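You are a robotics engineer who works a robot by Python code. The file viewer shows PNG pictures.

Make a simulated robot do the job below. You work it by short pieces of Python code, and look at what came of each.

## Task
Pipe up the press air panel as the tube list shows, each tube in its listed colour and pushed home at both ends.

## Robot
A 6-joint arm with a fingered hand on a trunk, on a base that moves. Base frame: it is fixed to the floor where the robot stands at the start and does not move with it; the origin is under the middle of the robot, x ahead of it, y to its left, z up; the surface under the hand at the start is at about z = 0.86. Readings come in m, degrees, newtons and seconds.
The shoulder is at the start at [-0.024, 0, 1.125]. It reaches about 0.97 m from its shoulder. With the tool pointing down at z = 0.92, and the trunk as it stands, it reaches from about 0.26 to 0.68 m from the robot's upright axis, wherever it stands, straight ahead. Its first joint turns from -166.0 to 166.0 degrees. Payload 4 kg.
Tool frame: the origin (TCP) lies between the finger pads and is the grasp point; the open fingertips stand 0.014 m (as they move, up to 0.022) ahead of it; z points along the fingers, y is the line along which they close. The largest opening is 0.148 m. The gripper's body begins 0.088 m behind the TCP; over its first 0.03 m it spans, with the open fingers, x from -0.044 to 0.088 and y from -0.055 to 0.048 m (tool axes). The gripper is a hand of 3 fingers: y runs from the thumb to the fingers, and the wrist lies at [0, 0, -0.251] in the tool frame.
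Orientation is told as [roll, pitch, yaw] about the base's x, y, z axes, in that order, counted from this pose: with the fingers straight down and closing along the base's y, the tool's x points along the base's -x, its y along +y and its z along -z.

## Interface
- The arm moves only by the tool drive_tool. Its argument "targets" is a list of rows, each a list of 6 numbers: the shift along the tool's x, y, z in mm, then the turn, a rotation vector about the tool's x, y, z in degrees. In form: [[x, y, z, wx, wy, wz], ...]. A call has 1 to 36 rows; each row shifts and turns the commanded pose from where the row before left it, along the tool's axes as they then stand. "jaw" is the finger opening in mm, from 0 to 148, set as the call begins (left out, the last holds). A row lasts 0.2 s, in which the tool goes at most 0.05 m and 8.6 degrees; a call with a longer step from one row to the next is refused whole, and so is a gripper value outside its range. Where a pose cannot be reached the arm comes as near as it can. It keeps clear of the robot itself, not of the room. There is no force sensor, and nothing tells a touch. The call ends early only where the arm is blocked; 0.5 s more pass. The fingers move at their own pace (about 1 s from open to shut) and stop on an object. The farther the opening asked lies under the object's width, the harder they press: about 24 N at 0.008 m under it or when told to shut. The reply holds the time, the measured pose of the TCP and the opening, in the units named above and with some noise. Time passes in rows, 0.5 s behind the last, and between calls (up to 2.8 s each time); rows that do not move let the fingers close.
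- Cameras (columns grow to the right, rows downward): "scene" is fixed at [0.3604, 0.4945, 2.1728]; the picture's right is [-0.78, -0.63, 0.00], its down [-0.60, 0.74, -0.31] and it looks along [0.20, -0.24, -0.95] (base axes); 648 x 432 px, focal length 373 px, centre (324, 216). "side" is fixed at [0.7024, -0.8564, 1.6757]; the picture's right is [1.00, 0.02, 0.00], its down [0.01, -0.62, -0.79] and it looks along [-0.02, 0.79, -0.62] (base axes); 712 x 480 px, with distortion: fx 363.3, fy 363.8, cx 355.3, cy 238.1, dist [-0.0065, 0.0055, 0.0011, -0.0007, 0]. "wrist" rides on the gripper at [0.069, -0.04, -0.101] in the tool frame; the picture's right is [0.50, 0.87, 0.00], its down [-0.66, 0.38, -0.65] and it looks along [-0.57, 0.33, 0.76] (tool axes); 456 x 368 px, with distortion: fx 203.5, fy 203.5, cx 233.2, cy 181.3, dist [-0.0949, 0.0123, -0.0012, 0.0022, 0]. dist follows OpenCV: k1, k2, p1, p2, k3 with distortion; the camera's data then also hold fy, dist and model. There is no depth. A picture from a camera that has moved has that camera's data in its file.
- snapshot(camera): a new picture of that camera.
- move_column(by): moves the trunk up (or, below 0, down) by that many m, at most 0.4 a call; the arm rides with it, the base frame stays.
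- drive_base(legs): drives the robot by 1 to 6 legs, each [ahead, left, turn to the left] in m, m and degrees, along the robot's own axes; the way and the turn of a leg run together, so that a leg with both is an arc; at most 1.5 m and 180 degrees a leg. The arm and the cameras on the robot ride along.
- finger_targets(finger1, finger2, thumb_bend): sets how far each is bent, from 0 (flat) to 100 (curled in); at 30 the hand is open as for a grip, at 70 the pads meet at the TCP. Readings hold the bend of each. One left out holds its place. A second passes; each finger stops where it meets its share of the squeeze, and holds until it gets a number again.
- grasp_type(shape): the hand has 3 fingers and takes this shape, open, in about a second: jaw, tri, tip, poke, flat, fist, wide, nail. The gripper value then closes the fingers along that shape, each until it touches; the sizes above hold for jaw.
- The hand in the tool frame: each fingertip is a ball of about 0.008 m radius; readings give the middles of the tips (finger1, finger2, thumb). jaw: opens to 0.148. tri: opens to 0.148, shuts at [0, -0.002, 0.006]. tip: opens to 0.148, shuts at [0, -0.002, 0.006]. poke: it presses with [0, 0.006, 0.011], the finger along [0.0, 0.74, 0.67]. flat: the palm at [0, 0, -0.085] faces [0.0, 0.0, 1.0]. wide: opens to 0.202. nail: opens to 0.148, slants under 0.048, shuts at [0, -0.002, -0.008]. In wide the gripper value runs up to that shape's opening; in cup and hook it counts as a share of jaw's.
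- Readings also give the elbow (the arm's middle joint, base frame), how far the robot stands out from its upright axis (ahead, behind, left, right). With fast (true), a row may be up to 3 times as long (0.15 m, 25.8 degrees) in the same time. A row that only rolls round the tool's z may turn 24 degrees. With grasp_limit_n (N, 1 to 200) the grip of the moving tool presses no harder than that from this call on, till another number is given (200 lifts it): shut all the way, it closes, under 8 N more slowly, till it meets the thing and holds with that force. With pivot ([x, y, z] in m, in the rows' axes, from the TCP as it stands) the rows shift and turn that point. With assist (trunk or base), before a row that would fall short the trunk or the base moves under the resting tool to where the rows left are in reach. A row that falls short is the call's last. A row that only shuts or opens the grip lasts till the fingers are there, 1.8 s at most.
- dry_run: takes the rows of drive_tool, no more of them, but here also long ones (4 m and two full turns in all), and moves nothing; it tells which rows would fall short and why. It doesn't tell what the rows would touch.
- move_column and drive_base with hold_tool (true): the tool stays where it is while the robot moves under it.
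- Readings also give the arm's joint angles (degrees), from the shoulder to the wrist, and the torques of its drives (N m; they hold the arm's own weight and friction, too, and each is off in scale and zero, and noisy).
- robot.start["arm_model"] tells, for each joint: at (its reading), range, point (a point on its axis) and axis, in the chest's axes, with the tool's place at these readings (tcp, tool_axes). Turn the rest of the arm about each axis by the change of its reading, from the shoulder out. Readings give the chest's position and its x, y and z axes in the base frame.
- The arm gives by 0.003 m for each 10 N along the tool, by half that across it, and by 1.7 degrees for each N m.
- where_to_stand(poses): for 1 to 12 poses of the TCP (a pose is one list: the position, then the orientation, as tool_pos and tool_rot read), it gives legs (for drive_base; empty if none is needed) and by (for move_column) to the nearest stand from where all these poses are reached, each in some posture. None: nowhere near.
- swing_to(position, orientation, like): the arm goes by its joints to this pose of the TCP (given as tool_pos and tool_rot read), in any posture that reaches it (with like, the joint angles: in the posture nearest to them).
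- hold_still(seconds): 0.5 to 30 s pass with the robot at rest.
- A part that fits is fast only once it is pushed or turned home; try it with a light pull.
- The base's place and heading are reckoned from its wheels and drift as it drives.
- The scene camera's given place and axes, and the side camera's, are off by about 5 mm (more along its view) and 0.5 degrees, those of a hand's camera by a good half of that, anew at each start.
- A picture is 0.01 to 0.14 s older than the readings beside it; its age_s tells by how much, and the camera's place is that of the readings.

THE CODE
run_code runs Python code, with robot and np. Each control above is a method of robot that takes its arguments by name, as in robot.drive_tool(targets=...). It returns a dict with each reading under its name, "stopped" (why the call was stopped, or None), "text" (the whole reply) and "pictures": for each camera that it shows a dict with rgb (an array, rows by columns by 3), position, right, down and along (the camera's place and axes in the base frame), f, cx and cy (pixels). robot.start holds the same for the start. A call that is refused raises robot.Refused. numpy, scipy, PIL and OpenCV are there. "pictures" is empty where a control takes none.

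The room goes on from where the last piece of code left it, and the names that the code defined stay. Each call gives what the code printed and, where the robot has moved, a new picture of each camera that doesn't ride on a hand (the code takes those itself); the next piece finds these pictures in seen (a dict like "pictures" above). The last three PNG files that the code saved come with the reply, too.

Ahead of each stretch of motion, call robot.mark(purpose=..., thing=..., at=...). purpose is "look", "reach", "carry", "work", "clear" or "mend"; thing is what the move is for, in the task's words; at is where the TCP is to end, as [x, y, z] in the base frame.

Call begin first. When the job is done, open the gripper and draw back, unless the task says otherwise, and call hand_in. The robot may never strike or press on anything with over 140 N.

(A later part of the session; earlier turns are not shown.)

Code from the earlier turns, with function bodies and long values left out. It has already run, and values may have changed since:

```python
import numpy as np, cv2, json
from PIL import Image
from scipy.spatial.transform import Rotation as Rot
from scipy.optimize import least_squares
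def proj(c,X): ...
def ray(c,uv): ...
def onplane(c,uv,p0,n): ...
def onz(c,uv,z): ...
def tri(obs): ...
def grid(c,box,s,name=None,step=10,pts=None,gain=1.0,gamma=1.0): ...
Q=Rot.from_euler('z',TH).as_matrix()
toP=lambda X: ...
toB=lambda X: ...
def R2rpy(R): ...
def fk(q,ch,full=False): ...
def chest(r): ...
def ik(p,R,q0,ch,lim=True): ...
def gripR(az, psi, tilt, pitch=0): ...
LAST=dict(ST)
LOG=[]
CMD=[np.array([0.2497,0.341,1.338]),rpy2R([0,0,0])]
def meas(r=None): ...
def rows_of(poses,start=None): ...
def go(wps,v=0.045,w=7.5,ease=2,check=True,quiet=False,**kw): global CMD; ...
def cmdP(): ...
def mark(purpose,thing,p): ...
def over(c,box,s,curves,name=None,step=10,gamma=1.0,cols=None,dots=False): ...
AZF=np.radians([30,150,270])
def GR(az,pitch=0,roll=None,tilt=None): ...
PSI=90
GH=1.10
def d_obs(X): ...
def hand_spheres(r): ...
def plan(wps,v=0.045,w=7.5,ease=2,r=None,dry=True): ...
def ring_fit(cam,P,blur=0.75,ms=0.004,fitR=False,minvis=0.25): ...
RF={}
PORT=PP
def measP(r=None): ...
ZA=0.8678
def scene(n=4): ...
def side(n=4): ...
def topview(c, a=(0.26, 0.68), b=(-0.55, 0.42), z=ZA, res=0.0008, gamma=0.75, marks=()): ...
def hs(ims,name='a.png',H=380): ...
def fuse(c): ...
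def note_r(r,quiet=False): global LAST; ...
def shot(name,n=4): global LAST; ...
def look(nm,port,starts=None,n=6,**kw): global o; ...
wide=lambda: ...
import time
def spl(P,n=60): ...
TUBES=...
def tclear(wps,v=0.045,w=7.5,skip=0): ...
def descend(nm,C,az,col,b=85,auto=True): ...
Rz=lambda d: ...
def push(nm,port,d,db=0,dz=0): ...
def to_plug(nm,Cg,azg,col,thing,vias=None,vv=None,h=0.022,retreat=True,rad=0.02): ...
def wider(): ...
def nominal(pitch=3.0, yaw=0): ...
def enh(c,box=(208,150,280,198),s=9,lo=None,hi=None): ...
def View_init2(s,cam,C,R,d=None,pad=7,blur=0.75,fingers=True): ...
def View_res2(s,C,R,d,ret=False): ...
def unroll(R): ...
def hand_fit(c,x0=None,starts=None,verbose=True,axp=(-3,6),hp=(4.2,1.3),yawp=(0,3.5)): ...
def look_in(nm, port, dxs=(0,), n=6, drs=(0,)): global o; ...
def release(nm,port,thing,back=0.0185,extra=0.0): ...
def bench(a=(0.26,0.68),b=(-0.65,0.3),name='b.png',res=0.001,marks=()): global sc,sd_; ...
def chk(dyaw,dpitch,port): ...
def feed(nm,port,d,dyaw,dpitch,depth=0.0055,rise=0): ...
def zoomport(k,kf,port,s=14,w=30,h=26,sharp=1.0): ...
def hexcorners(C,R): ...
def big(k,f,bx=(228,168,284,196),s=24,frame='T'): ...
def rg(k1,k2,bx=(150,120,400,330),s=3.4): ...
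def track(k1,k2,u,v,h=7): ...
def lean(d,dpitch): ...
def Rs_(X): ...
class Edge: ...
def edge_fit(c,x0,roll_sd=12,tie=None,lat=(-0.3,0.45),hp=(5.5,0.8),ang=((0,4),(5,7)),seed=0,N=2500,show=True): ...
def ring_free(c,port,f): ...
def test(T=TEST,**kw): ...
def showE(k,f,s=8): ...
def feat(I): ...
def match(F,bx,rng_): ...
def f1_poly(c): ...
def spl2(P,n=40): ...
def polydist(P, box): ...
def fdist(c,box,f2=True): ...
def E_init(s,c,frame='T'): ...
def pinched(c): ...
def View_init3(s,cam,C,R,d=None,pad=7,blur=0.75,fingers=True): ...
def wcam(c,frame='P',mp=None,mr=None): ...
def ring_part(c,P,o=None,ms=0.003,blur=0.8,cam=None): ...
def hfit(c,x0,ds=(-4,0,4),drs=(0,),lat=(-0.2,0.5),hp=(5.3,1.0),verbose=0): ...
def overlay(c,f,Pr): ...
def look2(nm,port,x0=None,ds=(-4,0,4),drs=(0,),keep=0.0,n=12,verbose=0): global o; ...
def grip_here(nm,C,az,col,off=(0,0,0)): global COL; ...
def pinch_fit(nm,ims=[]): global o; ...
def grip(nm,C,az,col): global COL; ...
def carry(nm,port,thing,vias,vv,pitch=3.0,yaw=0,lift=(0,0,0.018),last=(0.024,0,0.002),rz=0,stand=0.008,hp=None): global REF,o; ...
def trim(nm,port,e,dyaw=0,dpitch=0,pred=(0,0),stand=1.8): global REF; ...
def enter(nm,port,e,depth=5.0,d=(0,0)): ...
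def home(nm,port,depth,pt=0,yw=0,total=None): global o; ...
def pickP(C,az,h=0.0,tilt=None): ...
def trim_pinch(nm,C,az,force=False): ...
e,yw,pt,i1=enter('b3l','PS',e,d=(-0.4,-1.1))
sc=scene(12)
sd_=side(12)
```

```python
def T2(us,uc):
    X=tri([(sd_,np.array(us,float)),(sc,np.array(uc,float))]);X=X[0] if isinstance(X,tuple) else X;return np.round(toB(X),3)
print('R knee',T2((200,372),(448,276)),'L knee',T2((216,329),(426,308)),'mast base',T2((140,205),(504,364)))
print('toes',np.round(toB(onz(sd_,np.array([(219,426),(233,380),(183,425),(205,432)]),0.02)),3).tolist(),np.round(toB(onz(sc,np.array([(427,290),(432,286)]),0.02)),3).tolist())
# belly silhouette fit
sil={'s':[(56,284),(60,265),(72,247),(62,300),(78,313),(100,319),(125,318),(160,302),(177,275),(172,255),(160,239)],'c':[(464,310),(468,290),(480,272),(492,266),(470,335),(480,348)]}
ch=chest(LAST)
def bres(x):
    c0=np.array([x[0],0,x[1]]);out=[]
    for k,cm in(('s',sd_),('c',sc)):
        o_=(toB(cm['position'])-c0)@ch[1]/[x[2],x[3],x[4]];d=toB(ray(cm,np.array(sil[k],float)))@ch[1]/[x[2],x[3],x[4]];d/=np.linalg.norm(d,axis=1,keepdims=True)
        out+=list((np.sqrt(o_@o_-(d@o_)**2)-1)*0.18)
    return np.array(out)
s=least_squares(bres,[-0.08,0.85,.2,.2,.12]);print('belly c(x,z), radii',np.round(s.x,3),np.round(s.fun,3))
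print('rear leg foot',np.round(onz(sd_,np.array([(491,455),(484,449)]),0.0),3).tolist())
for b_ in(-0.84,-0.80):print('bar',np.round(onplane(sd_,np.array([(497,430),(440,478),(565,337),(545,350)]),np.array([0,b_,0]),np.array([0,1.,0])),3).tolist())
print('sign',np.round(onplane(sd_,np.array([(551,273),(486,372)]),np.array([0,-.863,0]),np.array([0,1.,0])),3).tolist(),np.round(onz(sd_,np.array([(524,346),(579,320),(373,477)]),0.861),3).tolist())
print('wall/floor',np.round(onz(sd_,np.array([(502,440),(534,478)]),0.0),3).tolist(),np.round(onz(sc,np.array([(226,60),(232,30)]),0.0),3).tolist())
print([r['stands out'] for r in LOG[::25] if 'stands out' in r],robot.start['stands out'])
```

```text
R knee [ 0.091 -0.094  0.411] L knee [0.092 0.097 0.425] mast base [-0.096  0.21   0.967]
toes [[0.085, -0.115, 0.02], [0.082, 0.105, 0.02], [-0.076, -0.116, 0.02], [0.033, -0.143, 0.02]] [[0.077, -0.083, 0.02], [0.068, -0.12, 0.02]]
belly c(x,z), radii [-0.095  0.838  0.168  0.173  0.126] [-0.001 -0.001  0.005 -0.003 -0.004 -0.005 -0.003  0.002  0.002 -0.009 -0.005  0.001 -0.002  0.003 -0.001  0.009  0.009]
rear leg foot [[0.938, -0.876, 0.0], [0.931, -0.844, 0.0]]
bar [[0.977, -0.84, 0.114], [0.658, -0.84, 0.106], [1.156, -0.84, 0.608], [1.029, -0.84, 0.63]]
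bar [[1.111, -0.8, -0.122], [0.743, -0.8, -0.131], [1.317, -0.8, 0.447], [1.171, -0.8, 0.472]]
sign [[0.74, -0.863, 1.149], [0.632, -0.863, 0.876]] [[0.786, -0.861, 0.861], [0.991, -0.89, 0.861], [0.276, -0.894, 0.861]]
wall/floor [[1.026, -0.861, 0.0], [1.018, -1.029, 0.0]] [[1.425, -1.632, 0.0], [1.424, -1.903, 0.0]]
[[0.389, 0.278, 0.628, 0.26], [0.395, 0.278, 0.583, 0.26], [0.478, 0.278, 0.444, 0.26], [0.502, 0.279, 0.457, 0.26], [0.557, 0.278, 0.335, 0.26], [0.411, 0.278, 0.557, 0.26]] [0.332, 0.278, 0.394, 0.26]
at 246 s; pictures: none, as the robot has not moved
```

```python
def RB(az,tilt):
    # base frame: fingers pointing along azimuth az, tilted from straight down by tilt
    return Rot.from_euler('z',az,degrees=True).as_matrix()@gripR(0,PSI,tilt)
for z,tl in((0.87,65),(0.87,45),(1.0,80),(0.7,65),(0.5,45)):
    out=[]
    for d in(0.85,0.9,0.95,1.0,1.05,1.1,1.2):
        r=robot.where_to_stand(poses=[[d,0,z]+[float(x) for x in R2rpy(RB(0,tl))]]);out.append((d,r.get('legs'),r.get('by')))
    print(z,tl,out)
print(r['text'])
p,R=CMD
for d in(0.95,1.0,1.05,1.1):
    print(d,robot.dry_run(targets=rows_of([(np.array([d,0,0.87]),RB(0,65))]))['text'][:600])
```

```text
0.87 65 [(0.85, [[0.15, 0.0, 0.0]], 0.0), (0.9, [[0.15, 0.0, 0.0]], 0.0), (0.95, [[0.225, -0.075, 0.0]], 0.0), (1.0, [[0.225, -0.075, 0.0]], -0.2), (1.05, [[0.3, -0.15, 0.0]], -0.1), (1.1, [[0.375, -0.225, 0.0]], -0.1), (1.2, [[0.45, -0.15, 0.0], [0.0, 0.0, 30.0]], -0.2)]
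0.87 45 [(0.85, [[0.15, 0.0, 0.0]], 0.0), (0.9, [[0.225, -0.075, 0.0]], 0.0), (0.95, [[0.225, -0.075, 0.0]], 0.0), (1.0, [[0.3, -0.15, 0.0]], -0.1), (1.05, [[0.375, -0.225, 0.0]], -0.1), (1.1, [[0.45, -0.225, 0.0], [0.0, 0.0, 15.0]], -0.2), (1.2, [[0.525, -0.225, 0.0], [0.0, 0.0, 60.0]], -0.2)]
1.0 80 [(0.85, [[0.075, 0.0, 0.0]], 0.0), (0.9, [[0.15, 0.0, 0.0]], 0.0), (0.95, [[0.15, 0.0, 0.0]], 0.0), (1.0, [[0.225, -0.075, 0.0]], 0.0), (1.05, [[0.3, -0.225, 0.0]], 0.0), (1.1, [[0.375, -0.225, 0.0]], -0.1), (1.2, [[0.45, -0.15, 0.0], [0.0, 0.0, 30.0]], -0.2)]
0.7 65 [(0.85, [[0.15, 0.0, 0.0]], -0.1), (0.9, [[0.225, -0.075, 0.0]], 0.0), (0.95, [[0.225, -0.075, 0.0]], -0.1), (1.0, [[0.3, -0.15, 0.0]], -0.1), (1.05, [[0.3, -0.15, 0.0]], -0.2), (1.1, [[0.375, -0.225, 0.0]], -0.2), (1.2, [[0.45, -0.15, 0.0], [0.0, 0.0, 30.0]], -0.2)]
0.5 45 [(0.85, [[0.225, -0.075, 0.0]], -0.2), (0.9, [[0.225, -0.075, 0.0]], -0.2), (0.95, [[0.3, -0.15, 0.0]], -0.2), (1.0, [[0.375, -0.225, 0.0]], -0.2), (1.05, [[0.45, -0.225, 0.0], [0.0, 0.0, 15.0]], -0.2), (1.1, [[0.45, -0.15, 0.0], [0.0, 0.0, 30.0]], -0.2), (1.2, [[0.525, -0.225, 0.0], [0.0, 0.0, 60.0]], -0.2)]
legs: [[0.525, -0.225, 0.0], [0.0, 0.0, 60.0]]
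by: -0.2
0.95 would fall short: row 1 (row 1: the arm is stretched; short by 0.053 m and 10.0 degrees; no clear posture reaches the last pose from here; it does with the base 0.1 m ahead and 0.0 to the left; with assist the robot looks for a place from which the rows are in reach)
fingertips at the last pose, as now bent (base frame): [[0.959, 0.017, 0.88], [0.96, -0.026, 0.881], [0.924, -0.004, 0.914]]
1.0 would fall short: row 1 (row 1: the arm is stretched; short by 0.124 m and 21.0 degrees; no clear posture reaches the last pose from here; it does with the base 0.2 m ahead and 0.0 to the left; with assist the robot looks for a place from which the rows are in reach)
fingertips at the last pose, as now bent (base frame): [[1.009, 0.017, 0.881], [1.01, -0.026, 0.881], [0.974, -0.004, 0.914]]
1.05 would fall short: row 1 (row 1: the arm is stretched; short by 0.195 m and 28.0 degrees; no clear posture reaches the last pose from here; it does with the base 0.2 m ahead and 0.0 to the left; with assist the robot looks for a place from which the rows are in reach)
fingertips at the last pose, as now bent (base frame): [[1.059, 0.016, 0.881], [1.06, -0.027, 0.881], [1.024, -0.004, 0.915]]
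1.1 would fall short: row 1 (row 1: the arm is stretched; short by 0.26 m and 35.0 degrees; no clear posture reaches the last pose from here; it does with the base 0.3 m ahead and 0.0 to the left; with assist the robot looks for a place from which the rows are in reach)
fingertips at the last pose, as now bent (base frame): [[1.109, 0.016, 0.881], [1.11, -0.027, 0.881], [1.074, -0.005, 0.915]]
at 246 s; pictures: scene, side
```

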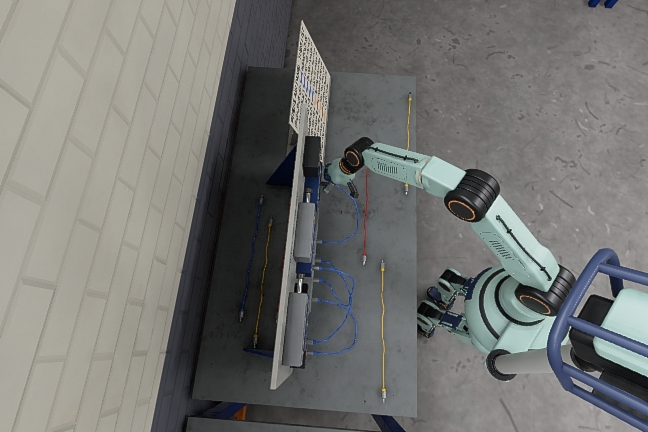

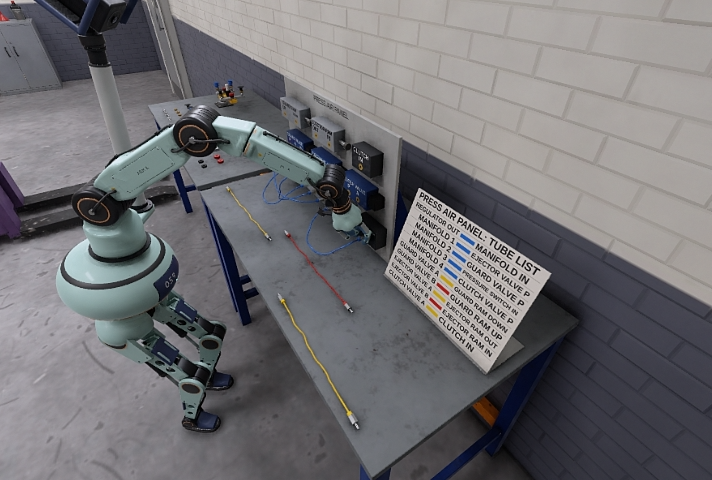

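```python
def stand_of(r):
    if r.get('legs') is None:return None
    x,y,h=LAST['robot x, y, heading'];h=np.radians(h)
    for a_,l_,t_ in r['legs']:
        t=np.radians(t_);hm=h+t/2;k=np.sinc(t/2/np.pi);x+=k*(a_*np.cos(hm)-l_*np.sin(hm));y+=k*(a_*np.sin(hm)+l_*np.cos(hm));h+=t
    return np.round(toP([x,y,0])[:2],3).tolist(),round(np.degrees(h)-34.6,1),r['by']
def wts(pP,RP):
    r=robot.where_to_stand(poses=[[float(x) for x in np.r_[toB(pP),R2rpy(Q@RP)]]]);return stand_of(r),r.get('legs')
for a_ in(0.85,0.6):
  for b_ in(-0.5,-0.35,-0.27,-0.2,-0.1):
    print(a_,b_,[wts([a_,b_,0.875],GR(90,tilt=tl))[0] for tl in(30,60)])
print(wts([0.745,-0.27,0.875],GR(90,tilt=30)))
```

```text
0.85 -0.5 [([0.583, -1.133], np.float64(-34.8), 0.0), ([0.583, -1.133], np.float64(-34.8), 0.0)]
0.85 -0.35 [([0.285, -0.378], np.float64(-4.8), -0.2), ([0.304, -0.483], np.float64(25.2), -0.2)]
0.85 -0.27 [([0.285, -0.378], np.float64(-4.8), -0.2), ([0.285, -0.378], np.float64(-4.8), -0.2)]
0.85 -0.2 [([0.309, -0.212], np.float64(25.2), -0.2), ([0.285, -0.378], np.float64(-4.8), -0.2)]
0.85 -0.1 [([0.29, -0.108], np.float64(-4.8), -0.2), ([0.309, -0.212], np.float64(25.2), -0.2)]
0.6 -0.5 [([0.119, -0.354], np.float64(-34.8), 0.0), ([0.138, -0.459], np.float64(-34.8), 0.0)]
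0.6 -0.35 [([0.143, -0.188], np.float64(-34.8), 0.0), ([0.119, -0.354], np.float64(-34.8), 0.0)]
0.6 -0.27 [([0.143, -0.188], np.float64(-34.8), 0.0), ([0.143, -0.188], np.float64(-34.8), 0.0)]
0.6 -0.2 [([0.124, -0.084], np.float64(-34.8), 0.0), ([0.143, -0.188], np.float64(-34.8), 0.0)]
0.6 -0.1 [([0.106, 0.02], np.float64(-34.8), 0.0), ([0.124, -0.084], np.float64(-34.8), 0.0)]
(([0.224, -0.336], np.float64(-19.8), -0.1), [[0.375, -0.15, 0.0], [0.0, 0.0, 15.0]])
at 246 s; pictures: scene, side
```

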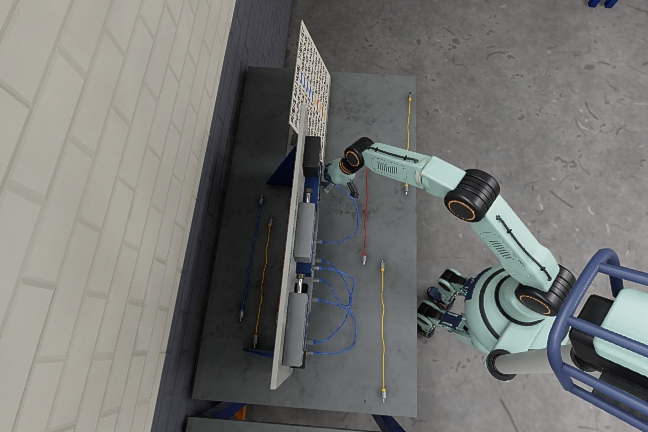

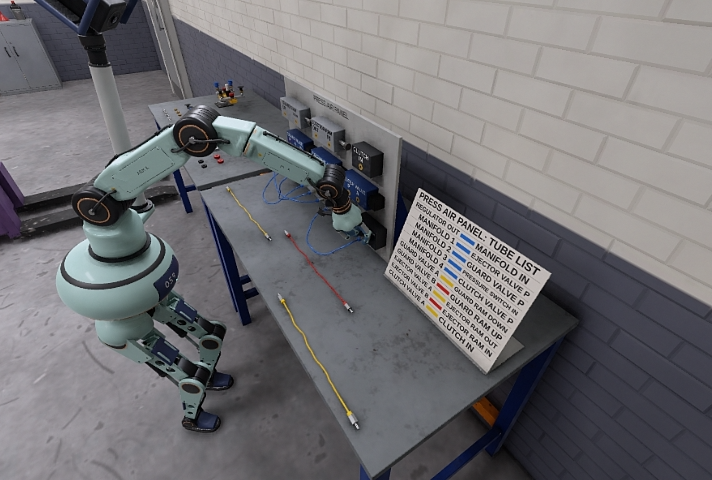

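```python
def wts2(L):
    r=robot.where_to_stand(poses=[[float(x) for x in np.r_[toB(p),R2rpy(Q@R)]] for p,R in L]);return stand_of(r)
for ex in([0.75,-1.5,1.0],[0.9,-0.75,0.9]):
  for a_ in(0.85,0.6):
    print(ex,a_,[(b_,wts2([([a_,b_,0.95],GR(90,tilt=70)),(ex,GR(0,tilt=10))])) for b_ in(-0.45,-0.38,-0.31,-0.24,-0.17,-0.1)])
```

```text
[0.75, -1.5, 1.0] 0.85 [(-0.45, ([0.583, -1.133], np.float64(-34.8), 0.0)), (-0.38, ([0.583, -1.133], np.float64(-34.8), 0.0)), (-0.31, ([0.583, -1.133], np.float64(-34.8), 0.0)), (-0.24, ([0.668, -1.01], np.float64(55.2), 0.0)), (-0.17, ([0.668, -1.01], np.float64(55.2), 0.0)), (-0.1, ([0.668, -1.01], np.float64(-124.8), -0.2))]
[0.75, -1.5, 1.0] 0.6 [(-0.45, ([0.374, -1.171], np.float64(-34.8), 0.0)), (-0.38, ([0.478, -1.152], np.float64(-34.8), 0.0)), (-0.31, ([0.583, -1.133], np.float64(-34.8), 0.0)), (-0.24, ([0.583, -1.133], np.float64(-34.8), 0.0)), (-0.17, ([0.668, -1.01], np.float64(55.2), 0.0)), (-0.1, ([0.668, -1.01], np.float64(-124.8), -0.2))]
[0.9, -0.75, 0.9] 0.85 [(-0.45, ([0.583, -1.133], np.float64(-19.8), 0.0)), (-0.38, ([0.583, -1.133], np.float64(-19.8), 0.0)), (-0.31, ([0.304, -0.483], np.float64(25.2), -0.2)), (-0.24, ([0.304, -0.483], np.float64(25.2), -0.2)), (-0.17, ([0.304, -0.483], np.float64(25.2), -0.2)), (-0.1, ([0.304, -0.483], np.float64(25.2), -0.2))]
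[0.9, -0.75, 0.9] 0.6 [(-0.45, ([0.478, -1.152], np.float64(-34.8), 0.0)), (-0.38, ([0.478, -1.152], np.float64(-34.8), 0.0)), (-0.31, ([0.521, -1.09], np.float64(-4.8), 0.0)), (-0.24, ([0.304, -0.483], np.float64(25.2), -0.2)), (-0.17, ([0.304, -0.483], np.float64(25.2), -0.2)), (-0.1, ([0.304, -0.483], np.float64(25.2), -0.2))]
at 246 s; pictures: scene, side
```

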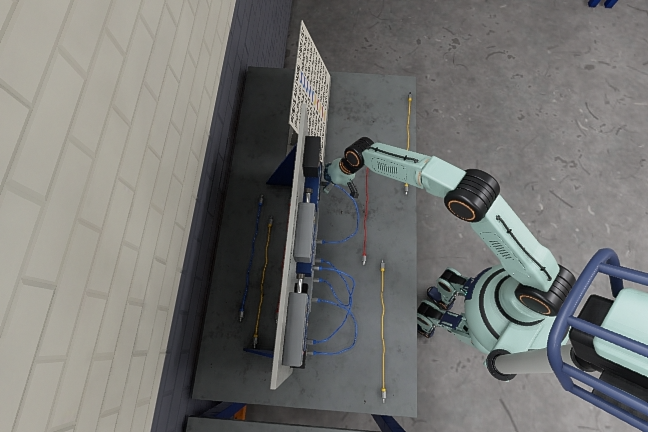

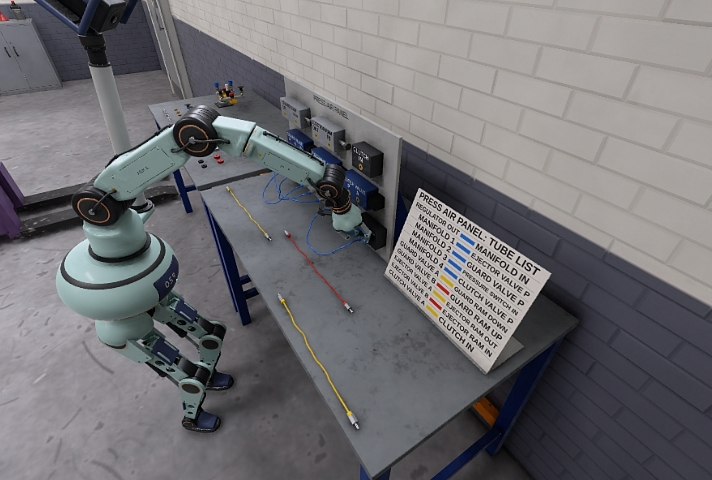

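```python
def arm_pts(q,ch,dims=None):
    # surface points of the arm links (base frame)
    D=dims or AD;x,R,pts,axs=fk(q,ch,True);sh,el,wr=pts[1],pts[2],pts[4];out=[];an=np.linspace(0,2*np.pi,16,endpoint=False)
    def drum(c,ax,r,hl):
        u=np.cross(ax,[0.1,0.2,1.]);u/=np.linalg.norm(u);v=np.cross(ax,u);ring=np.cos(an)[:,None]*u+np.sin(an)[:,None]*v
        return [c+ax*s_+ring*r for s_ in(-hl,0,hl)]
    def box(A,B,lat,w0,h0,w1,h1,n=9):
        d=(B-A)/np.linalg.norm(B-A);up=np.cross(d,lat);up/=np.linalg.norm(up);lat=np.cross(up,d);sq=np.array([(1,1),(1,0),(1,-1),(0,-1),(-1,-1),(-1,0),(-1,1),(0,1)])
        return [A+(B-A)*s_+sq[:,:1]*lat*(w0+(w1-w0)*s_)+sq[:,1:]*up*(h0+(h1-h0)*s_) for s_ in np.linspace(0,1,n)]
    out+=drum(sh,axs[1],*D['sh'])+drum(el,axs[2],*D['el'])+drum(wr,axs[4],*D['wr'])
    out+=box(sh,el,axs[1],*D['up'],n=13)
    f0=pts[3]+axs[3]*((el-pts[3])@axs[3]);mid=f0+(wr-f0)*0.35
    out+=box(f0,mid,axs[2],*D['f1'],n=5)+box(mid,wr,axs[4],*D['f2'],n=9)
    return out
AD=dict(sh=(0.066,0.062),el=(0.058,0.052),wr=(0.043,0.043),up=(0.036,0.05,0.033,0.042),f1=(0.033,0.04,0.033,0.038),f2=(0.032,0.036,0.03,0.033))
L_=[toP(p) for p in arm_pts(LAST['joint angles'],chest(LAST))];S_,nf=hand_spheres(LAST);pm,Rm=measP()
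def circs(cm):
    out=[]
    for s_ in S_[nf:]:
        X=pm+Rm@s_[:3];d=X-cm['position'];u=np.cross(d,[0,0,1.]);u/=np.linalg.norm(u);v=np.cross(d,u);v/=np.linalg.norm(v);an=np.linspace(0,2*np.pi,20)[:,None];out.append(proj(cm,X+s_[3]*(np.cos(an)*u+np.sin(an)*v)))
    return out
cv=lambda cm:[proj(cm,np.vstack([p,p[:1]])) for p in L_]+circs(cm);cols=[(255,0,255)]*len(L_)+[(255,255,0)]*30
Image.fromarray(over(sc,(315,120,585,330),4.6,cv(sc),None,0,gamma=0.8,cols=cols)).save('a.png')
Image.fromarray(over(sd_,(60,90,390,260),4.4,cv(sd_),None,0,gamma=0.8,cols=cols)).save('b.png')
```

```text
at 246 s; pictures: a.png, b.png
```

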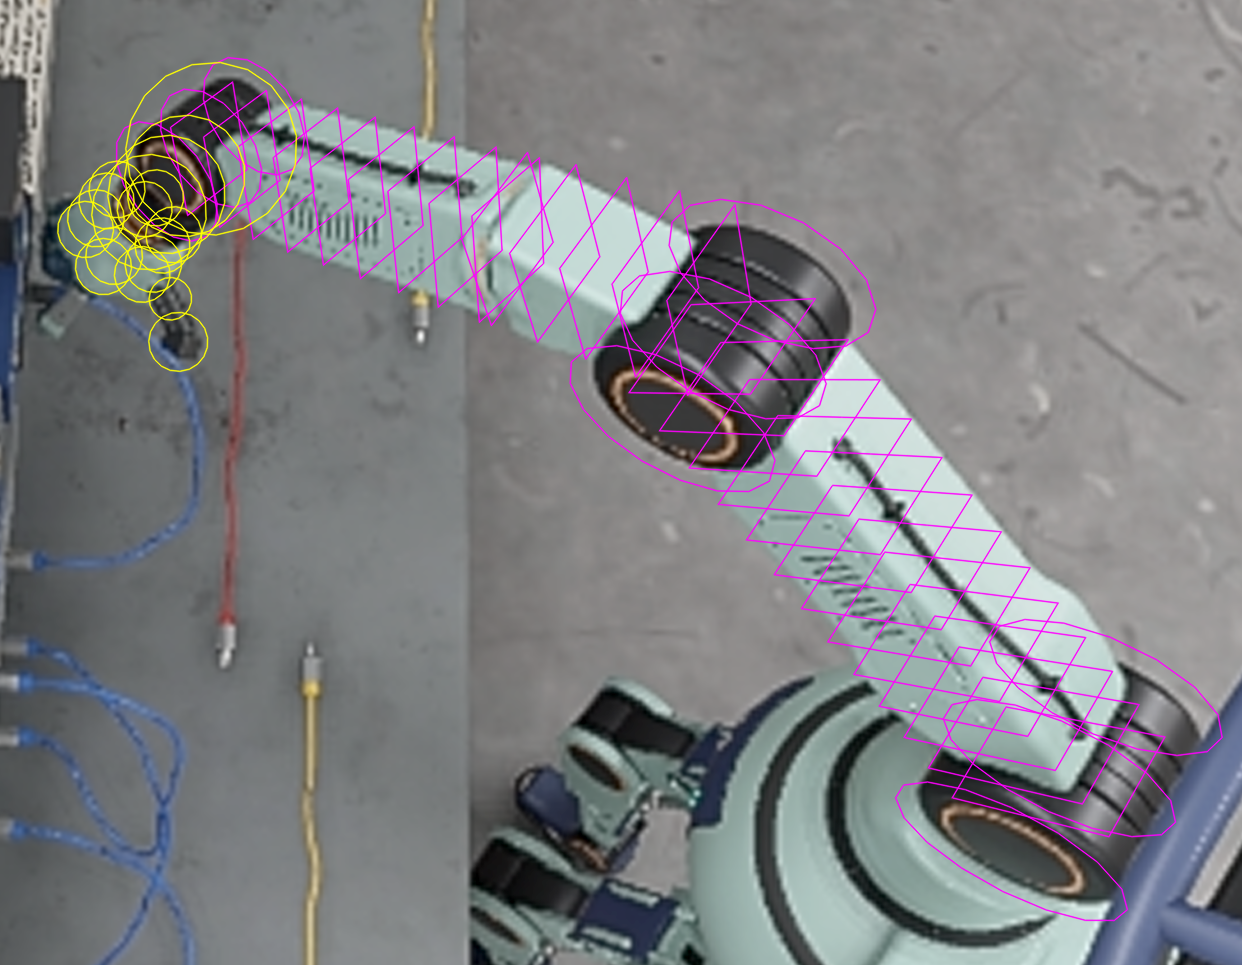

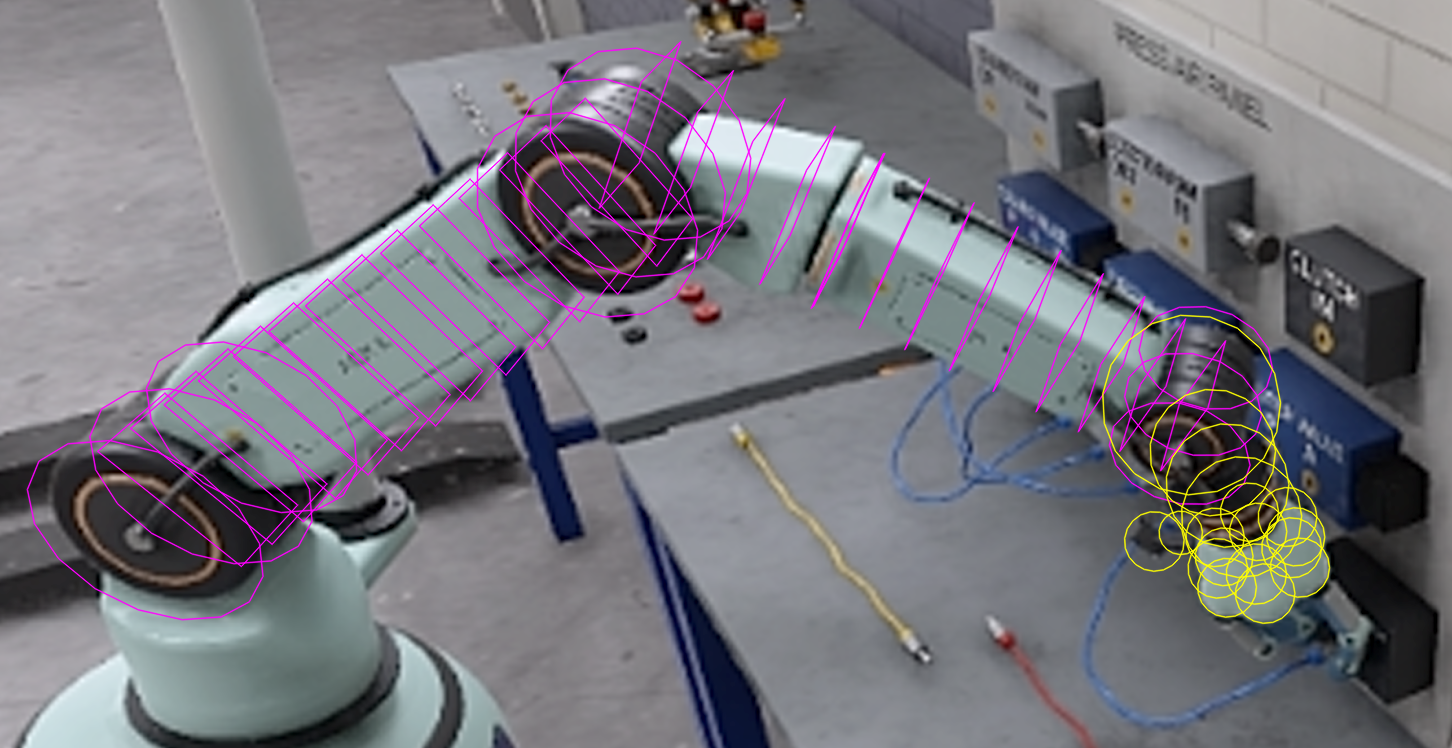

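```python
from scipy.optimize import minimize
CH0=chest(LAST);BASE0=LAST['robot x, y, heading']
def chestP(a,b,h,dz=0.04):
    Rh=Rz(h);return np.array([a,b,0])+Rh@np.array([-0.0535,0,1.1294+dz]),Rh@CH0[1]
def seg(A,B,d=0.012):
    A,B=np.array(A,float),np.array(B,float);n=int(np.linalg.norm(B-A)/d)+2;return A+(B-A)*np.linspace(0,1,n)[:,None]
EDG={'sign':np.vstack([seg((.742,-.866,1.147),(.742,-.436,1.147)),seg((.742,-.866,1.147),(.632,-.866,.87)),seg((.742,-.436,1.147),(.632,-.436,.87))]),
     'plate':np.vstack([seg((.692,-.41,.86),(.692,-.41,1.3)),seg((.692,-.41,1.3),(.692,.31,1.3)),seg((.678,-.41,.86),(.678,-.41,1.3)),seg((.678,-.41,1.3),(.678,.31,1.3))]),
     'gus':np.vstack([seg((.69,b_,GH),(.843,b_,.86)) for b_ in(-.348,-.338)])}
def arm_clear(q,ch):
    # ch in panel axes; signed distances of links to thin edges, wall, plate
    x,R,pts,axs=fk(q,ch,True);sh,el,wr=pts[1],pts[2],pts[4];f0=pts[3]+axs[3]*((el-pts[3])@axs[3]);mid=f0+(wr-f0)*0.35;out={}
    def drum(X,c,ax,r,hl):
        v=X-c;s_=v@ax;d=np.c_[np.linalg.norm(v-s_[:,None]*ax,axis=1)-r+.008,np.abs(s_)-hl+.008];return np.linalg.norm(np.maximum(d,0),axis=1)+np.minimum(d.max(1),0)-.008
    def box(X,A,B,lat,w,h):
        L=np.linalg.norm(B-A);d=(B-A)/L;up=np.cross(d,lat);up/=np.linalg.norm(up);lat=np.cross(up,d);v=X-(A+B)/2;e=np.abs(np.c_[v@d,v@lat,v@up])-[L/2,w-.006,h-.006]
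        return np.linalg.norm(np.maximum(e,0),axis=1)+np.minimum(e.max(1),0)-.006
    for k,X in EDG.items():
        out['up-'+k]=min(drum(X,sh,axs[1],.064,.068).min(),box(X,sh,el,axs[1],.037,.05).min(),drum(X,el,axs[2],.053,.06).min())
        out['fore-'+k]=min(box(X,el,mid,axs[2],.035,.042).min(),box(X,mid,wr,axs[4],.032,.036).min())
        out['wr-'+k]=drum(X,wr,axs[4],.039,.05).min()
    out['wr-wall']=1.0-max(wr[0],el[0])-0.06
    if wr[1]>-0.41 and wr[2]<1.3 and wr[0]>0.68:out['wr-plate2']=wr[0]-0.692-0.052
    return out
def tipsof(bends):
    return [(np.array([np.cos(az),np.sin(az),0])*(0.008+(70-b_)*0.00187)+[0,0,0.006] if b_<90 else np.array([np.cos(az),np.sin(az),0])*-0.029+[0,0,-0.04]).tolist() for az,b_ in zip(AZF,bends)]
def hspheres(bends):
    S,nf=hand_spheres({'fingertips':tipsof(bends),'bend':bends});S=np.delete(S,len(S)-3,0);S[nf+12:nf+15,3]=[0.04,0.036,0.036];return S,nf
def hand_clear(p,R,bends,skip_table=True):
    S,nf=hspheres(bends);X=p+S[:,:3]@R.T;D=d_obs(X);out={}
    for k in('panel','gusR','sign','wall','table'):
        d=D[k]-S[:,3];out['hand-'+k]=d[nf:].min()
        if k!='table':out['fing-'+k]=d[:nf].min()
    return out,(X[:nf,2]-S[:nf,3]-0.8608)
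def ikP(p,R,ch,seeds=None):
    best=None;w=p-0.251*R[:,2];v=ch[1].T@(w-ch[0]);j1=-np.degrees(np.arctan2(v[1],v[0]))
    for s7 in(0,120,-120):
        q,e=ik(p,R,[j1,60,0,45,0,60,s7],ch)
        if best is None or e<best[1]-1e-5:best=(q,e)
        if e<1e-4:break
    return best
PAIR={'std':(0,[1,1,0]),'mir':(-120,[0,1,1]),'ahead':(120,[1,0,1])}
def VR(az,tilt,roll,pair):return GR(az,roll=roll,tilt=tilt)@Rz(PAIR[pair][0])
def evalpinch(C,az,tilt,roll,pair,base,bend=61):
    Rv=GR(az,roll=roll,tilt=tilt);p=np.array(C)+[0,0,0.002]-Rv@np.array([0,0.008,0.006]);R=Rv@Rz(PAIR[pair][0]);ch=chestP(*base)
    q,e=ikP(p,R,ch);bends=[bend if u else 100 for u in PAIR[pair][1]];d=arm_clear(q,ch);d.update(hand_clear(p,R,bends)[0]);d['reach']=0.722-np.linalg.norm(fk(q,ch,True)[2][4]-fk(q,ch,True)[2][1])-10*e
    return min(d.values()),d,q
BASE=(0.80,-1.025,75)
def bestpinch(C,base,pairs=('std','mir','ahead'),show=2):
    for pair in pairs:
        L=[]
        for az0 in(90,-90):
            for dy in(-20,-10,0,10,20):
                for tl in(5,12,20,28,36,44,52):
                    for ro in(-7,0,7):
                        m,d,q=evalpinch(C,az0+dy,tl*np.sign(az0),ro,pair,base);L.append((m,az0+dy,tl*np.sign(az0),ro,d,q))
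        L.sort(key=lambda t:-t[0])
        for m,az,tl,ro,d,q in L[:show]:print(pair,round(m*1e3),az,tl,ro,{k:round(v*1e3) for k,v in d.items() if v<0.03},np.round(q))
t0=time.time()
for nm,C in(('B5',(0.853,-0.266,ZA)),('Y3',(0.807,-0.187,ZA)),('R2',(0.745,-0.275,ZA))):print(nm);bestpinch(C,BASE)
print(time.time()-t0)
```

```text
B5
std 30 110 36 0 {'hand-gusR': 30} [ -5.  60.   0.  64.  47.  23. -70.]
std 24 110 44 0 {'wr-wall': 24, 'fing-gusR': 24} [  -4.   59.    0.   71.   82.   21. -105.]
mir 31 110 20 7 {} [ -10.   64.    0.   48.    2.   39. -148.]
mir 30 110 28 7 {'fing-gusR': 30} [  -8.   60.    0.   60.   14.   25. -160.]
ahead 37 110 28 0 {} [-6. 62.  0. 55. 24. 32. 73.]
ahead 33 100 28 -7 {} [-6. 62.  0. 55. 27. 33. 82.]
Y3
std 28 -70 -52 0 {'hand-gusR': 28, 'reach': 29} [-8. 71.  0. 46. 72. 21. 91.]
std 26 -80 -52 7 {'hand-gusR': 26} [-9. 70.  0. 49. 79. 16. 96.]
mir 28 -70 -52 0 {'hand-gusR': 28, 'reach': 29} [ -8.  71.   0.  46.  72.  21. -29.]
mir 26 -80 -52 7 {'hand-gusR': 26} [ -9.  70.   0.  49.  79.  16. -24.]
ahead 25 110 52 -7 {'hand-gusR': 25, 'hand-table': 27, 'reach': 27} [-6. 73.  0. 44. 74. 27. 34.]
ahead 25 100 44 -7 {'hand-gusR': 27, 'reach': 25} [-9. 71.  0. 44. 45. 22. 70.]
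R2
std -9 -70 -20 7 {'up-sign': 11, 'fore-sign': 19, 'hand-panel': 27, 'fing-panel': 16, 'hand-gusR': -9, 'fing-gusR': 7, 'reach': 12} [-14.  70.   0.  35.  15.  52. 153.]
std -14 110 12 0 {'up-sign': -9, 'fore-sign': -3, 'wr-gus': 14, 'wr-plate2': 22, 'hand-panel': -13, 'fing-panel': -2, 'hand-gusR': -14, 'fing-gusR': -6, 'reach': 4} [-17.  73.   0.  27.   2.  61. -19.]
mir -14 110 12 0 {'up-sign': -8, 'fore-sign': -3, 'wr-gus': 14, 'wr-plate2': 22, 'hand-panel': 14, 'fing-panel': -2, 'hand-gusR': -14, 'fing-gusR': -6, 'reach': 4} [ -17.   73.    0.   28.    2.   61. -139.]
mir -14 100 12 -7 {'up-sign': -12, 'fore-sign': 11, 'hand-panel': 24, 'fing-panel': 3, 'hand-gusR': -14, 'fing-gusR': -7, 'reach': 2} [ -16.   75.    0.   25.    8.   63. -132.]
ahead -9 -70 -20 7 {'up-sign': 11, 'fore-sign': 19, 'hand-panel': 27, 'fing-panel': 16, 'hand-gusR': -9, 'fing-gusR': 7, 'reach': 12} [-14.  70.   0.  35.  15.  52. -87.]
ahead -14 110 12 0 {'up-sign': -8, 'fore-sign': -3, 'wr-gus': 15, 'wr-plate2': 22, 'hand-panel': 14, 'fing-panel': -2, 'hand-gusR': -14, 'fing-gusR': -6, 'reach': 4} [-17.  73.   0.  28.   2.  61. 101.]
44.48226594924927
at 246 s; pictures: none, as the robot has not moved
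```

```python
def evalrake(x,fi,bends,base,a_=0.727):
    az,tl,sp,b_=x[:4];bends=list(bends)
    R=Rz(az)@gripR(0,PSI,tl)@Rz(sp);tip=np.array(tipsof(bends)[fi]);p=np.array([a_,b_,0.8693])-R@tip;ch=chestP(*base)
    q,e=ikP(p,R,ch);d=arm_clear(q,ch);hc,fz=hand_clear(p,R,bends);d.update(hc);P_=fk(q,ch,True)[2];d['reach']=0.728-np.linalg.norm(P_[4]-P_[1])-10*e
    S,nf=hspheres(bends);other=np.ones(nf,bool);other[fi*12:fi*12+4]=False;d['oth-table']=fz[other].min()+0.018;d['own']=fz[fi*12+3]+0.025
    d['fing-panel']+=0.008
    return min(d.values()),d,q,p,R
rng=np.random.default_rng(0);t0=time.time();RK={}
for fi,bends in((0,[61,61,100]),(1,[61,61,100]),(0,[50,61,100]),(1,[61,50,100]),(0,[68,100,100]),(1,[100,68,100]),(0,[45,100,100]),(1,[100,45,100])):
    c0=[]
    for i in range(250):
        x=[rng.uniform(100,150),rng.uniform(30,65),rng.uniform(-180,180),rng.uniform(-0.27,-0.17)];c0.append((evalrake(x,fi,bends,BASE)[0],x))
    c0.sort(key=lambda t:-t[0]);sc_=np.array([10,10,20,0.02])
    r=minimize(lambda y:-evalrake(c0[0][1]+y*sc_,fi,bends,BASE)[0],np.zeros(4),method='Nelder-Mead',options=dict(maxfev=150,initial_simplex=np.vstack([np.zeros(4),np.eye(4)*.6])))
    x=c0[0][1]+r.x*sc_;m,d,q,p,R=evalrake(x,fi,bends,BASE);RK[fi,tuple(bends)]=x
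    print(fi,bends,round(m*1e3),np.round(x,3),{k:round(v*1e3) for k,v in d.items() if v<0.03},np.round(q))
print(time.time()-t0)
for tl in(36,44,52):
    for az in(90,100,110):
        m,d,q=evalpinch((0.807,-0.187,ZA),az,tl,0,'std',BASE);print(az,tl,round(m*1e3),{k:round(v*1e3) for k,v in d.items() if v<0.03},np.round(q))
```

```text
0 [61, 61, 100] 19 [126.751  47.199 -75.974  -0.218] {'up-sign': 19, 'fing-panel': 26, 'hand-gusR': 19, 'hand-table': 19, 'reach': 19, 'oth-table': 24} [ -11.   74.    0.   35.   52.   36. -154.]
1 [61, 61, 100] 19 [128.218  53.753 166.49   -0.211] {'up-sign': 27, 'hand-gusR': 19, 'reach': 19, 'oth-table': 22, 'own': 30} [-9. 76.  0. 36. 66. 37. 75.]
0 [50, 61, 100] 23 [124.846  50.837 -80.488  -0.225] {'up-sign': 23, 'hand-gusR': 23, 'hand-table': 25, 'reach': 23, 'oth-table': 25} [ -10.   73.    0.   38.   60.   34. -164.]
1 [61, 50, 100] 24 [125.153  53.163 155.016  -0.221] {'up-sign': 24, 'hand-gusR': 24, 'reach': 24, 'oth-table': 24} [-10.  73.   0.  39.  65.  34.  66.]
0 [68, 100, 100] 14 [129.397  48.069 175.855  -0.194] {'up-sign': 14, 'hand-gusR': 14, 'reach': 14, 'oth-table': 25} [-11.  77.   0.  31.  53.  38.  97.]
1 [100, 68, 100] 17 [123.385  54.376 156.71   -0.187] {'up-sign': 17, 'hand-gusR': 17, 'reach': 17, 'oth-table': 18, 'own': 26} [-11.  77.   0.  34.  67.  32.  68.]
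0 [45, 100, 100] 21 [115.277  45.393 -80.083  -0.231] {'up-sign': 21, 'hand-gusR': 21, 'reach': 29, 'oth-table': 28} [ -12.   69.    0.   42.   45.   26. -143.]
1 [100, 45, 100] 27 [117.805  52.785 183.259  -0.216] {'up-sign': 27, 'hand-gusR': 27, 'reach': 27, 'oth-table': 27} [-9. 73.  0. 41. 67. 27. 96.]
54.79966855049133
90 36 -1 {'up-sign': -1, 'fore-sign': 25, 'wr-gus': 25, 'hand-panel': 19, 'hand-gusR': 21, 'reach': 12} [-14.  73.   0.  35.  -1.  28.  -1.]
100 36 9 {'up-sign': 12, 'hand-gusR': 9, 'reach': 9} [-12.  75.   0.  32.  13.  31. -23.]
110 36 0 {'up-sign': 24, 'hand-gusR': 2, 'reach': 0} [-10.  80.   0.  20.  21.  41. -38.]
90 44 9 {'up-sign': 19, 'fore-sign': 28, 'wr-gus': 15, 'hand-panel': 19, 'hand-gusR': 9} [-14.  69.   0.  49.  -2.  11.  -1.]
100 44 2 {'up-sign': 25, 'hand-gusR': 2} [-11.  70.   0.  47.  34.  16. -44.]
110 44 -6 {'hand-gusR': -6, 'reach': 20} [ -9.  73.   0.  41.  44.  25. -62.]
90 52 -7 {'up-sign': 19, 'fore-sign': 29, 'wr-gus': 15, 'hand-panel': 19, 'hand-gusR': -7, 'hand-table': 20} [-14.  68.   0.  57.  -2.  -4.  -1.]
100 52 -4 {'up-sign': 29, 'hand-gusR': -4, 'hand-table': 20} [ -11.   69.    0.   55.   99.   11. -110.]
110 52 -11 {'hand-gusR': -11, 'hand-table': 20} [ -8.  71.   0.  49.  79.  21. -97.]
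at 246 s; pictures: none, as the robot has not moved
```

```python
print('B5')
for az in(-110,-102,-95,-78,-70):
    for tl in(-22,-30,-40):
        m,d,q=evalpinch((0.853,-0.266,ZA),az,tl,0,'std',BASE);print(az,tl,round(m*1e3),{k:round(v*1e3) for k,v in d.items() if v<0.03},np.round(q))
print('Y3')
for az in(-85,-78,-70):
    for tl in(-36,-44,-50):
        m,d,q=evalpinch((0.807,-0.187,ZA),az,tl,0,'std',BASE);print(az,tl,round(m*1e3),{k:round(v*1e3) for k,v in d.items() if v<0.03},np.round(q))
for z in(1.6,1.7,1.8):print(z,np.round(toB(onz(sc,np.array([(605,249),(556,378),(548,335),(620,295)]),z)),2).tolist())
print(np.round(toB(onplane(sd_,np.array([(78,33),(125,22),(95,38),(133,3)]),toP([0,.21,0]),toP([0,1.,0]))),2).tolist())
print(np.round(toB(onplane(sd_,np.array([(78,33),(45,2)]),toP([0,.09,0]),toP([0,1.,0]))),2).tolist())
```

```text
B5
-110 -22 21 {'up-sign': 23, 'hand-gusR': 29, 'reach': 21} [ -13.   67.    0.   41.  -12.   44. -156.]
-110 -30 14 {'up-sign': 28, 'fore-sign': 29, 'hand-gusR': 14, 'fing-gusR': 23} [ -13.   62.    0.   56.  -23.   28. -144.]
-110 -40 -3 {'fore-sign': 13, 'hand-gusR': -3, 'fing-gusR': 9} [ -14.   59.    0.   68.  -62.   16. -105.]
-102 -22 24 {'up-sign': 26, 'hand-gusR': 28, 'reach': 24} [ -12.   67.    0.   43.   -7.   42. -167.]
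-102 -30 16 {'hand-gusR': 16, 'fing-gusR': 21} [ -12.   61.    0.   58.  -14.   25. -160.]
-102 -40 2 {'hand-gusR': 2, 'fing-gusR': 6} [ -12.   58.    0.   70.  -54.    9. -120.]
-95 -22 -296 {'up-sign': 29, 'hand-gusR': 30, 'fing-gusR': 28, 'reach': -296} [ -11.   66.    0.   43.   -2.   41. -172.]
-95 -30 -184 {'hand-gusR': 19, 'fing-gusR': 18, 'reach': -184} [ -11.   61.    0.   58.   -4.   24. -172.]
-95 -40 7 {'hand-gusR': 10, 'fing-gusR': 7} [ -11.   57.    0.   70.  -18.    5. -163.]
-78 -22 19 {'fing-gusR': 19, 'reach': 21} [ -9.  67.   0.  41.   8.  44. 156.]
-78 -30 14 {'fing-gusR': 14} [ -8.  62.   0.  56.  19.  28. 146.]
-78 -40 6 {'hand-gusR': 29, 'fing-gusR': 6} [ -7.  58.   0.  68.  57.  15. 107.]
-70 -22 15 {'fing-gusR': 15, 'reach': 16} [ -8.  69.   0.  38.  12.  47. 146.]
-70 -30 11 {'fing-gusR': 11} [ -6.  63.   0.  53.  25.  32. 133.]
-70 -40 5 {'fing-gusR': 5} [ -5.  60.   0.  65.  58.  22. 100.]
Y3
-85 -36 0 {'up-sign': 4, 'reach': 0} [-13.  80.   0.  20.   5.  37. 169.]
-85 -44 15 {'up-sign': 15, 'hand-gusR': 27, 'reach': 24} [-13.  71.   0.  43.  15.  16. 159.]
-85 -50 15 {'up-sign': 23, 'hand-gusR': 15} [-12.  69.   0.  51.  57.   6. 116.]
-78 -36 -16 {'up-sign': 12, 'reach': -16} [-11.  83.   0.  12.  12.  43. 158.]
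-78 -44 20 {'up-sign': 20, 'reach': 20} [-11.  72.   0.  41.  31.  20. 138.]
-78 -50 25 {'up-sign': 29, 'hand-gusR': 25} [-10.  70.   0.  49.  65.  13. 103.]
-70 -36 -87 {'up-sign': 21, 'reach': -87} [-10.  77.   0.  25.  21.  39. 142.]
-70 -44 12 {'up-sign': 28, 'reach': 12} [ -9.  75.   0.  34.  38.  28. 125.]
-70 -50 25 {'reach': 25} [ -8.  72.   0.  44.  63.  22. 100.]
1.6 [[0.1, 0.11, 1.6], [0.07, 0.33, 1.6], [0.11, 0.28, 1.6], [0.05, 0.16, 1.6]]
1.7 [[0.15, 0.18, 1.7], [0.12, 0.36, 1.7], [0.15, 0.32, 1.7], [0.11, 0.22, 1.7]]
1.8 [[0.19, 0.24, 1.8], [0.17, 0.39, 1.8], [0.2, 0.36, 1.8], [0.16, 0.28, 1.8]]
[[-0.06, 0.21, 1.5], [0.08, 0.21, 1.53], [-0.02, 0.21, 1.49], [0.11, 0.21, 1.57]]
[[0.03, 0.09, 1.52], [-0.02, 0.09, 1.58]]
at 246 s; pictures: none, as the robot has not moved
```

```python
TUBES['t4']=spl([(0.604,-0.116,0.942),(0.55,-0.12,0.925),(0.50,-0.16,0.895),(0.488,-0.22,0.885),(0.50,-0.28,0.895),(0.55,-0.322,0.925),(0.604,-0.331,0.942)])
p,R=cmdP();pt=toP([0.45,0.06,1.24])
wps=[(p+[-0.018,0,0.026],R),(np.array([0.50,-0.29,1.08]),GR(45,tilt=12)),(pt,GR(146,tilt=-24))];v=[0.02,0.045,0.045]
if plan(wps,v,w=8):
    mark('clear','blue tube at PRESSURE SWITCH IN',pt);go(wps,v,w=8)
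    mark('reach','blue tube behind the panel',[0.853,-0.266,0.875])
    r=robot.move_column(by=0.04);CMD=list(meas(r));note_r(r);print(r['text'])
    c=shot('d0',4);Image.fromarray(c['rgb']).save('a.png')
```

```text
n 23 maxerr 0.0 qmin [ -10.   -9.    0.   69.   -7.   44. -168.] qmax [  1.  44.   0. 103.  17.  69. -45.] dq [1. 3. 0. 2. 2. 4. 7.]
clear mm: {'finger-ps': (11, 0), 'hand-mid': (22, 0)}
t 251.0 stop None P [ 0.4031 -0.206   1.2412] err [-1.4  0.1  1.2] q [-10.4, -8.7, 0.0, 102.8, -6.7, 54.8, -167.8]
t 252.1 stop None P [ 0.4004 -0.2057  1.2804] err [0. 0. 0.] q [-9.9, -8.0, 0.0, 105.5, -5.5, 54.7, -168.4]
time: 252.1
tool_pos: [0.4464, 0.0581, 1.2804]
tool_rot: [-24.1, -0.1, 90.4]
opening: 0.0362
shape: fingers
bend: [61.0, 61.0, 99.0]
fingertips: [[0.0211, 0.0119, 0.0052], [-0.021, 0.0126, 0.0062], [0.0001, 0.0282, -0.0392]]
joint angles: [-9.9, -8.0, 0.0, 105.5, -5.5, 54.7, -168.4]
joint torques: [0.72, -6.11, -1.22, -8.02, -0.05, -0.41, 0.11]
elbow: [0.0091, -0.0025, 1.5435]
trunk travel left (down, up): [-0.315, 0.002]
robot x, y, heading: [-0.0001, 0.0021, -0.2]
stands out: [0.468, 0.26, 0.335, 0.26]
chest position: [-0.0407, 0.001, 1.1669]
chest axes: [[0.9973, 0.0, -0.0741], [0.0, 1.0, 0.0], [0.0741, 0.0, 0.9973]]
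at 252 s; pictures: scene, side, a.png
```

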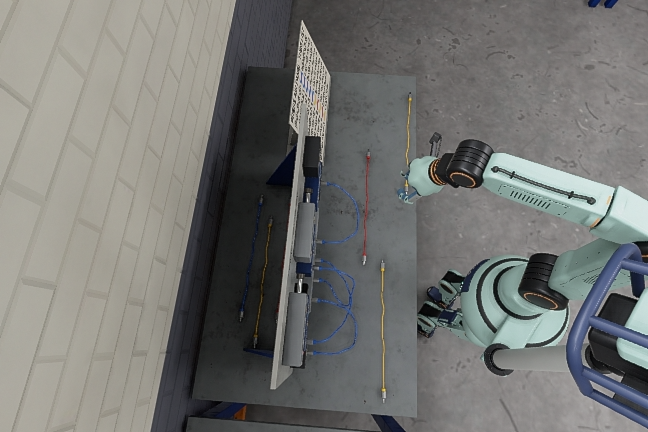

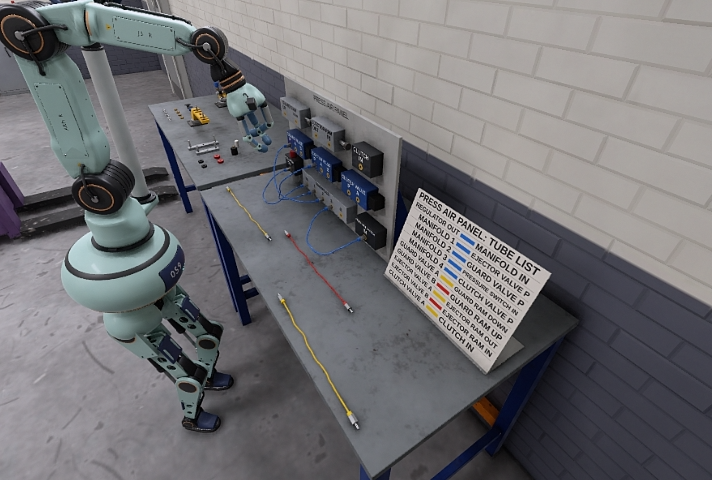

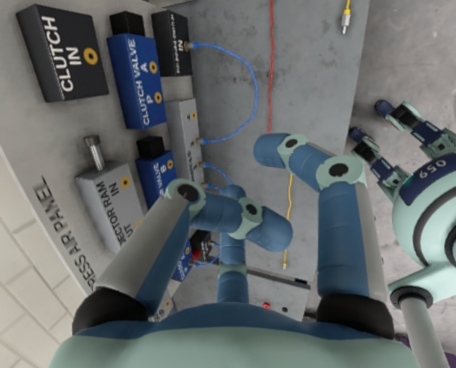

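```python
cw=wcam(shot('d0',10))
for k in('CL_IN','CV_A','CV_P','ER_IN','M4','EV_B'):
    f_=ring_fit(cw,PORT[k],ms=0.005)
    if f_:RF['d0',k]=f_;print(k,np.round(f_['x'],1),round(f_['vis'],2),round(f_['dist'],2))
for b_ in(-1.1,-0.9):
    print(b_,[(a_,wts2([([a_,b_,1.1],GR(0,tilt=80))])) for a_ in(1.35,1.45,1.52,1.58,1.64,1.7)])
```

```text
CL_IN [ 1.5 -1. ] 1.02 0.35
CV_A [ 0.  -1.8] 1.02 0.43
CV_P [ 4.5 -1.5] 1.02 0.43
ER_IN [ 2.1 -1. ] 1.03 0.37
M4 [ 1.3 -2.1] 1.05 0.53
EV_B [ 2.  -1.5] 1.02 0.46
-1.1 [(1.35, ([0.582, -1.133], np.float64(-34.8), 0.0)), (1.45, ([0.687, -1.114], np.float64(-34.8), 0.0)), (1.52, ([0.687, -1.114], np.float64(-34.8), 0.0)), (1.58, ([0.687, -1.114], np.float64(-34.8), 0.0)), (1.64, None), (1.7, None)]
-0.9 [(1.35, ([0.582, -1.133], np.float64(-34.8), 0.0)), (1.45, ([0.687, -1.114], np.float64(-34.8), 0.0)), (1.52, ([0.687, -1.114], np.float64(-34.8), 0.0)), (1.58, ([0.687, -1.114], np.float64(-34.8), 0.0)), (1.64, None), (1.7, None)]
at 252 s; pictures: scene, side
```

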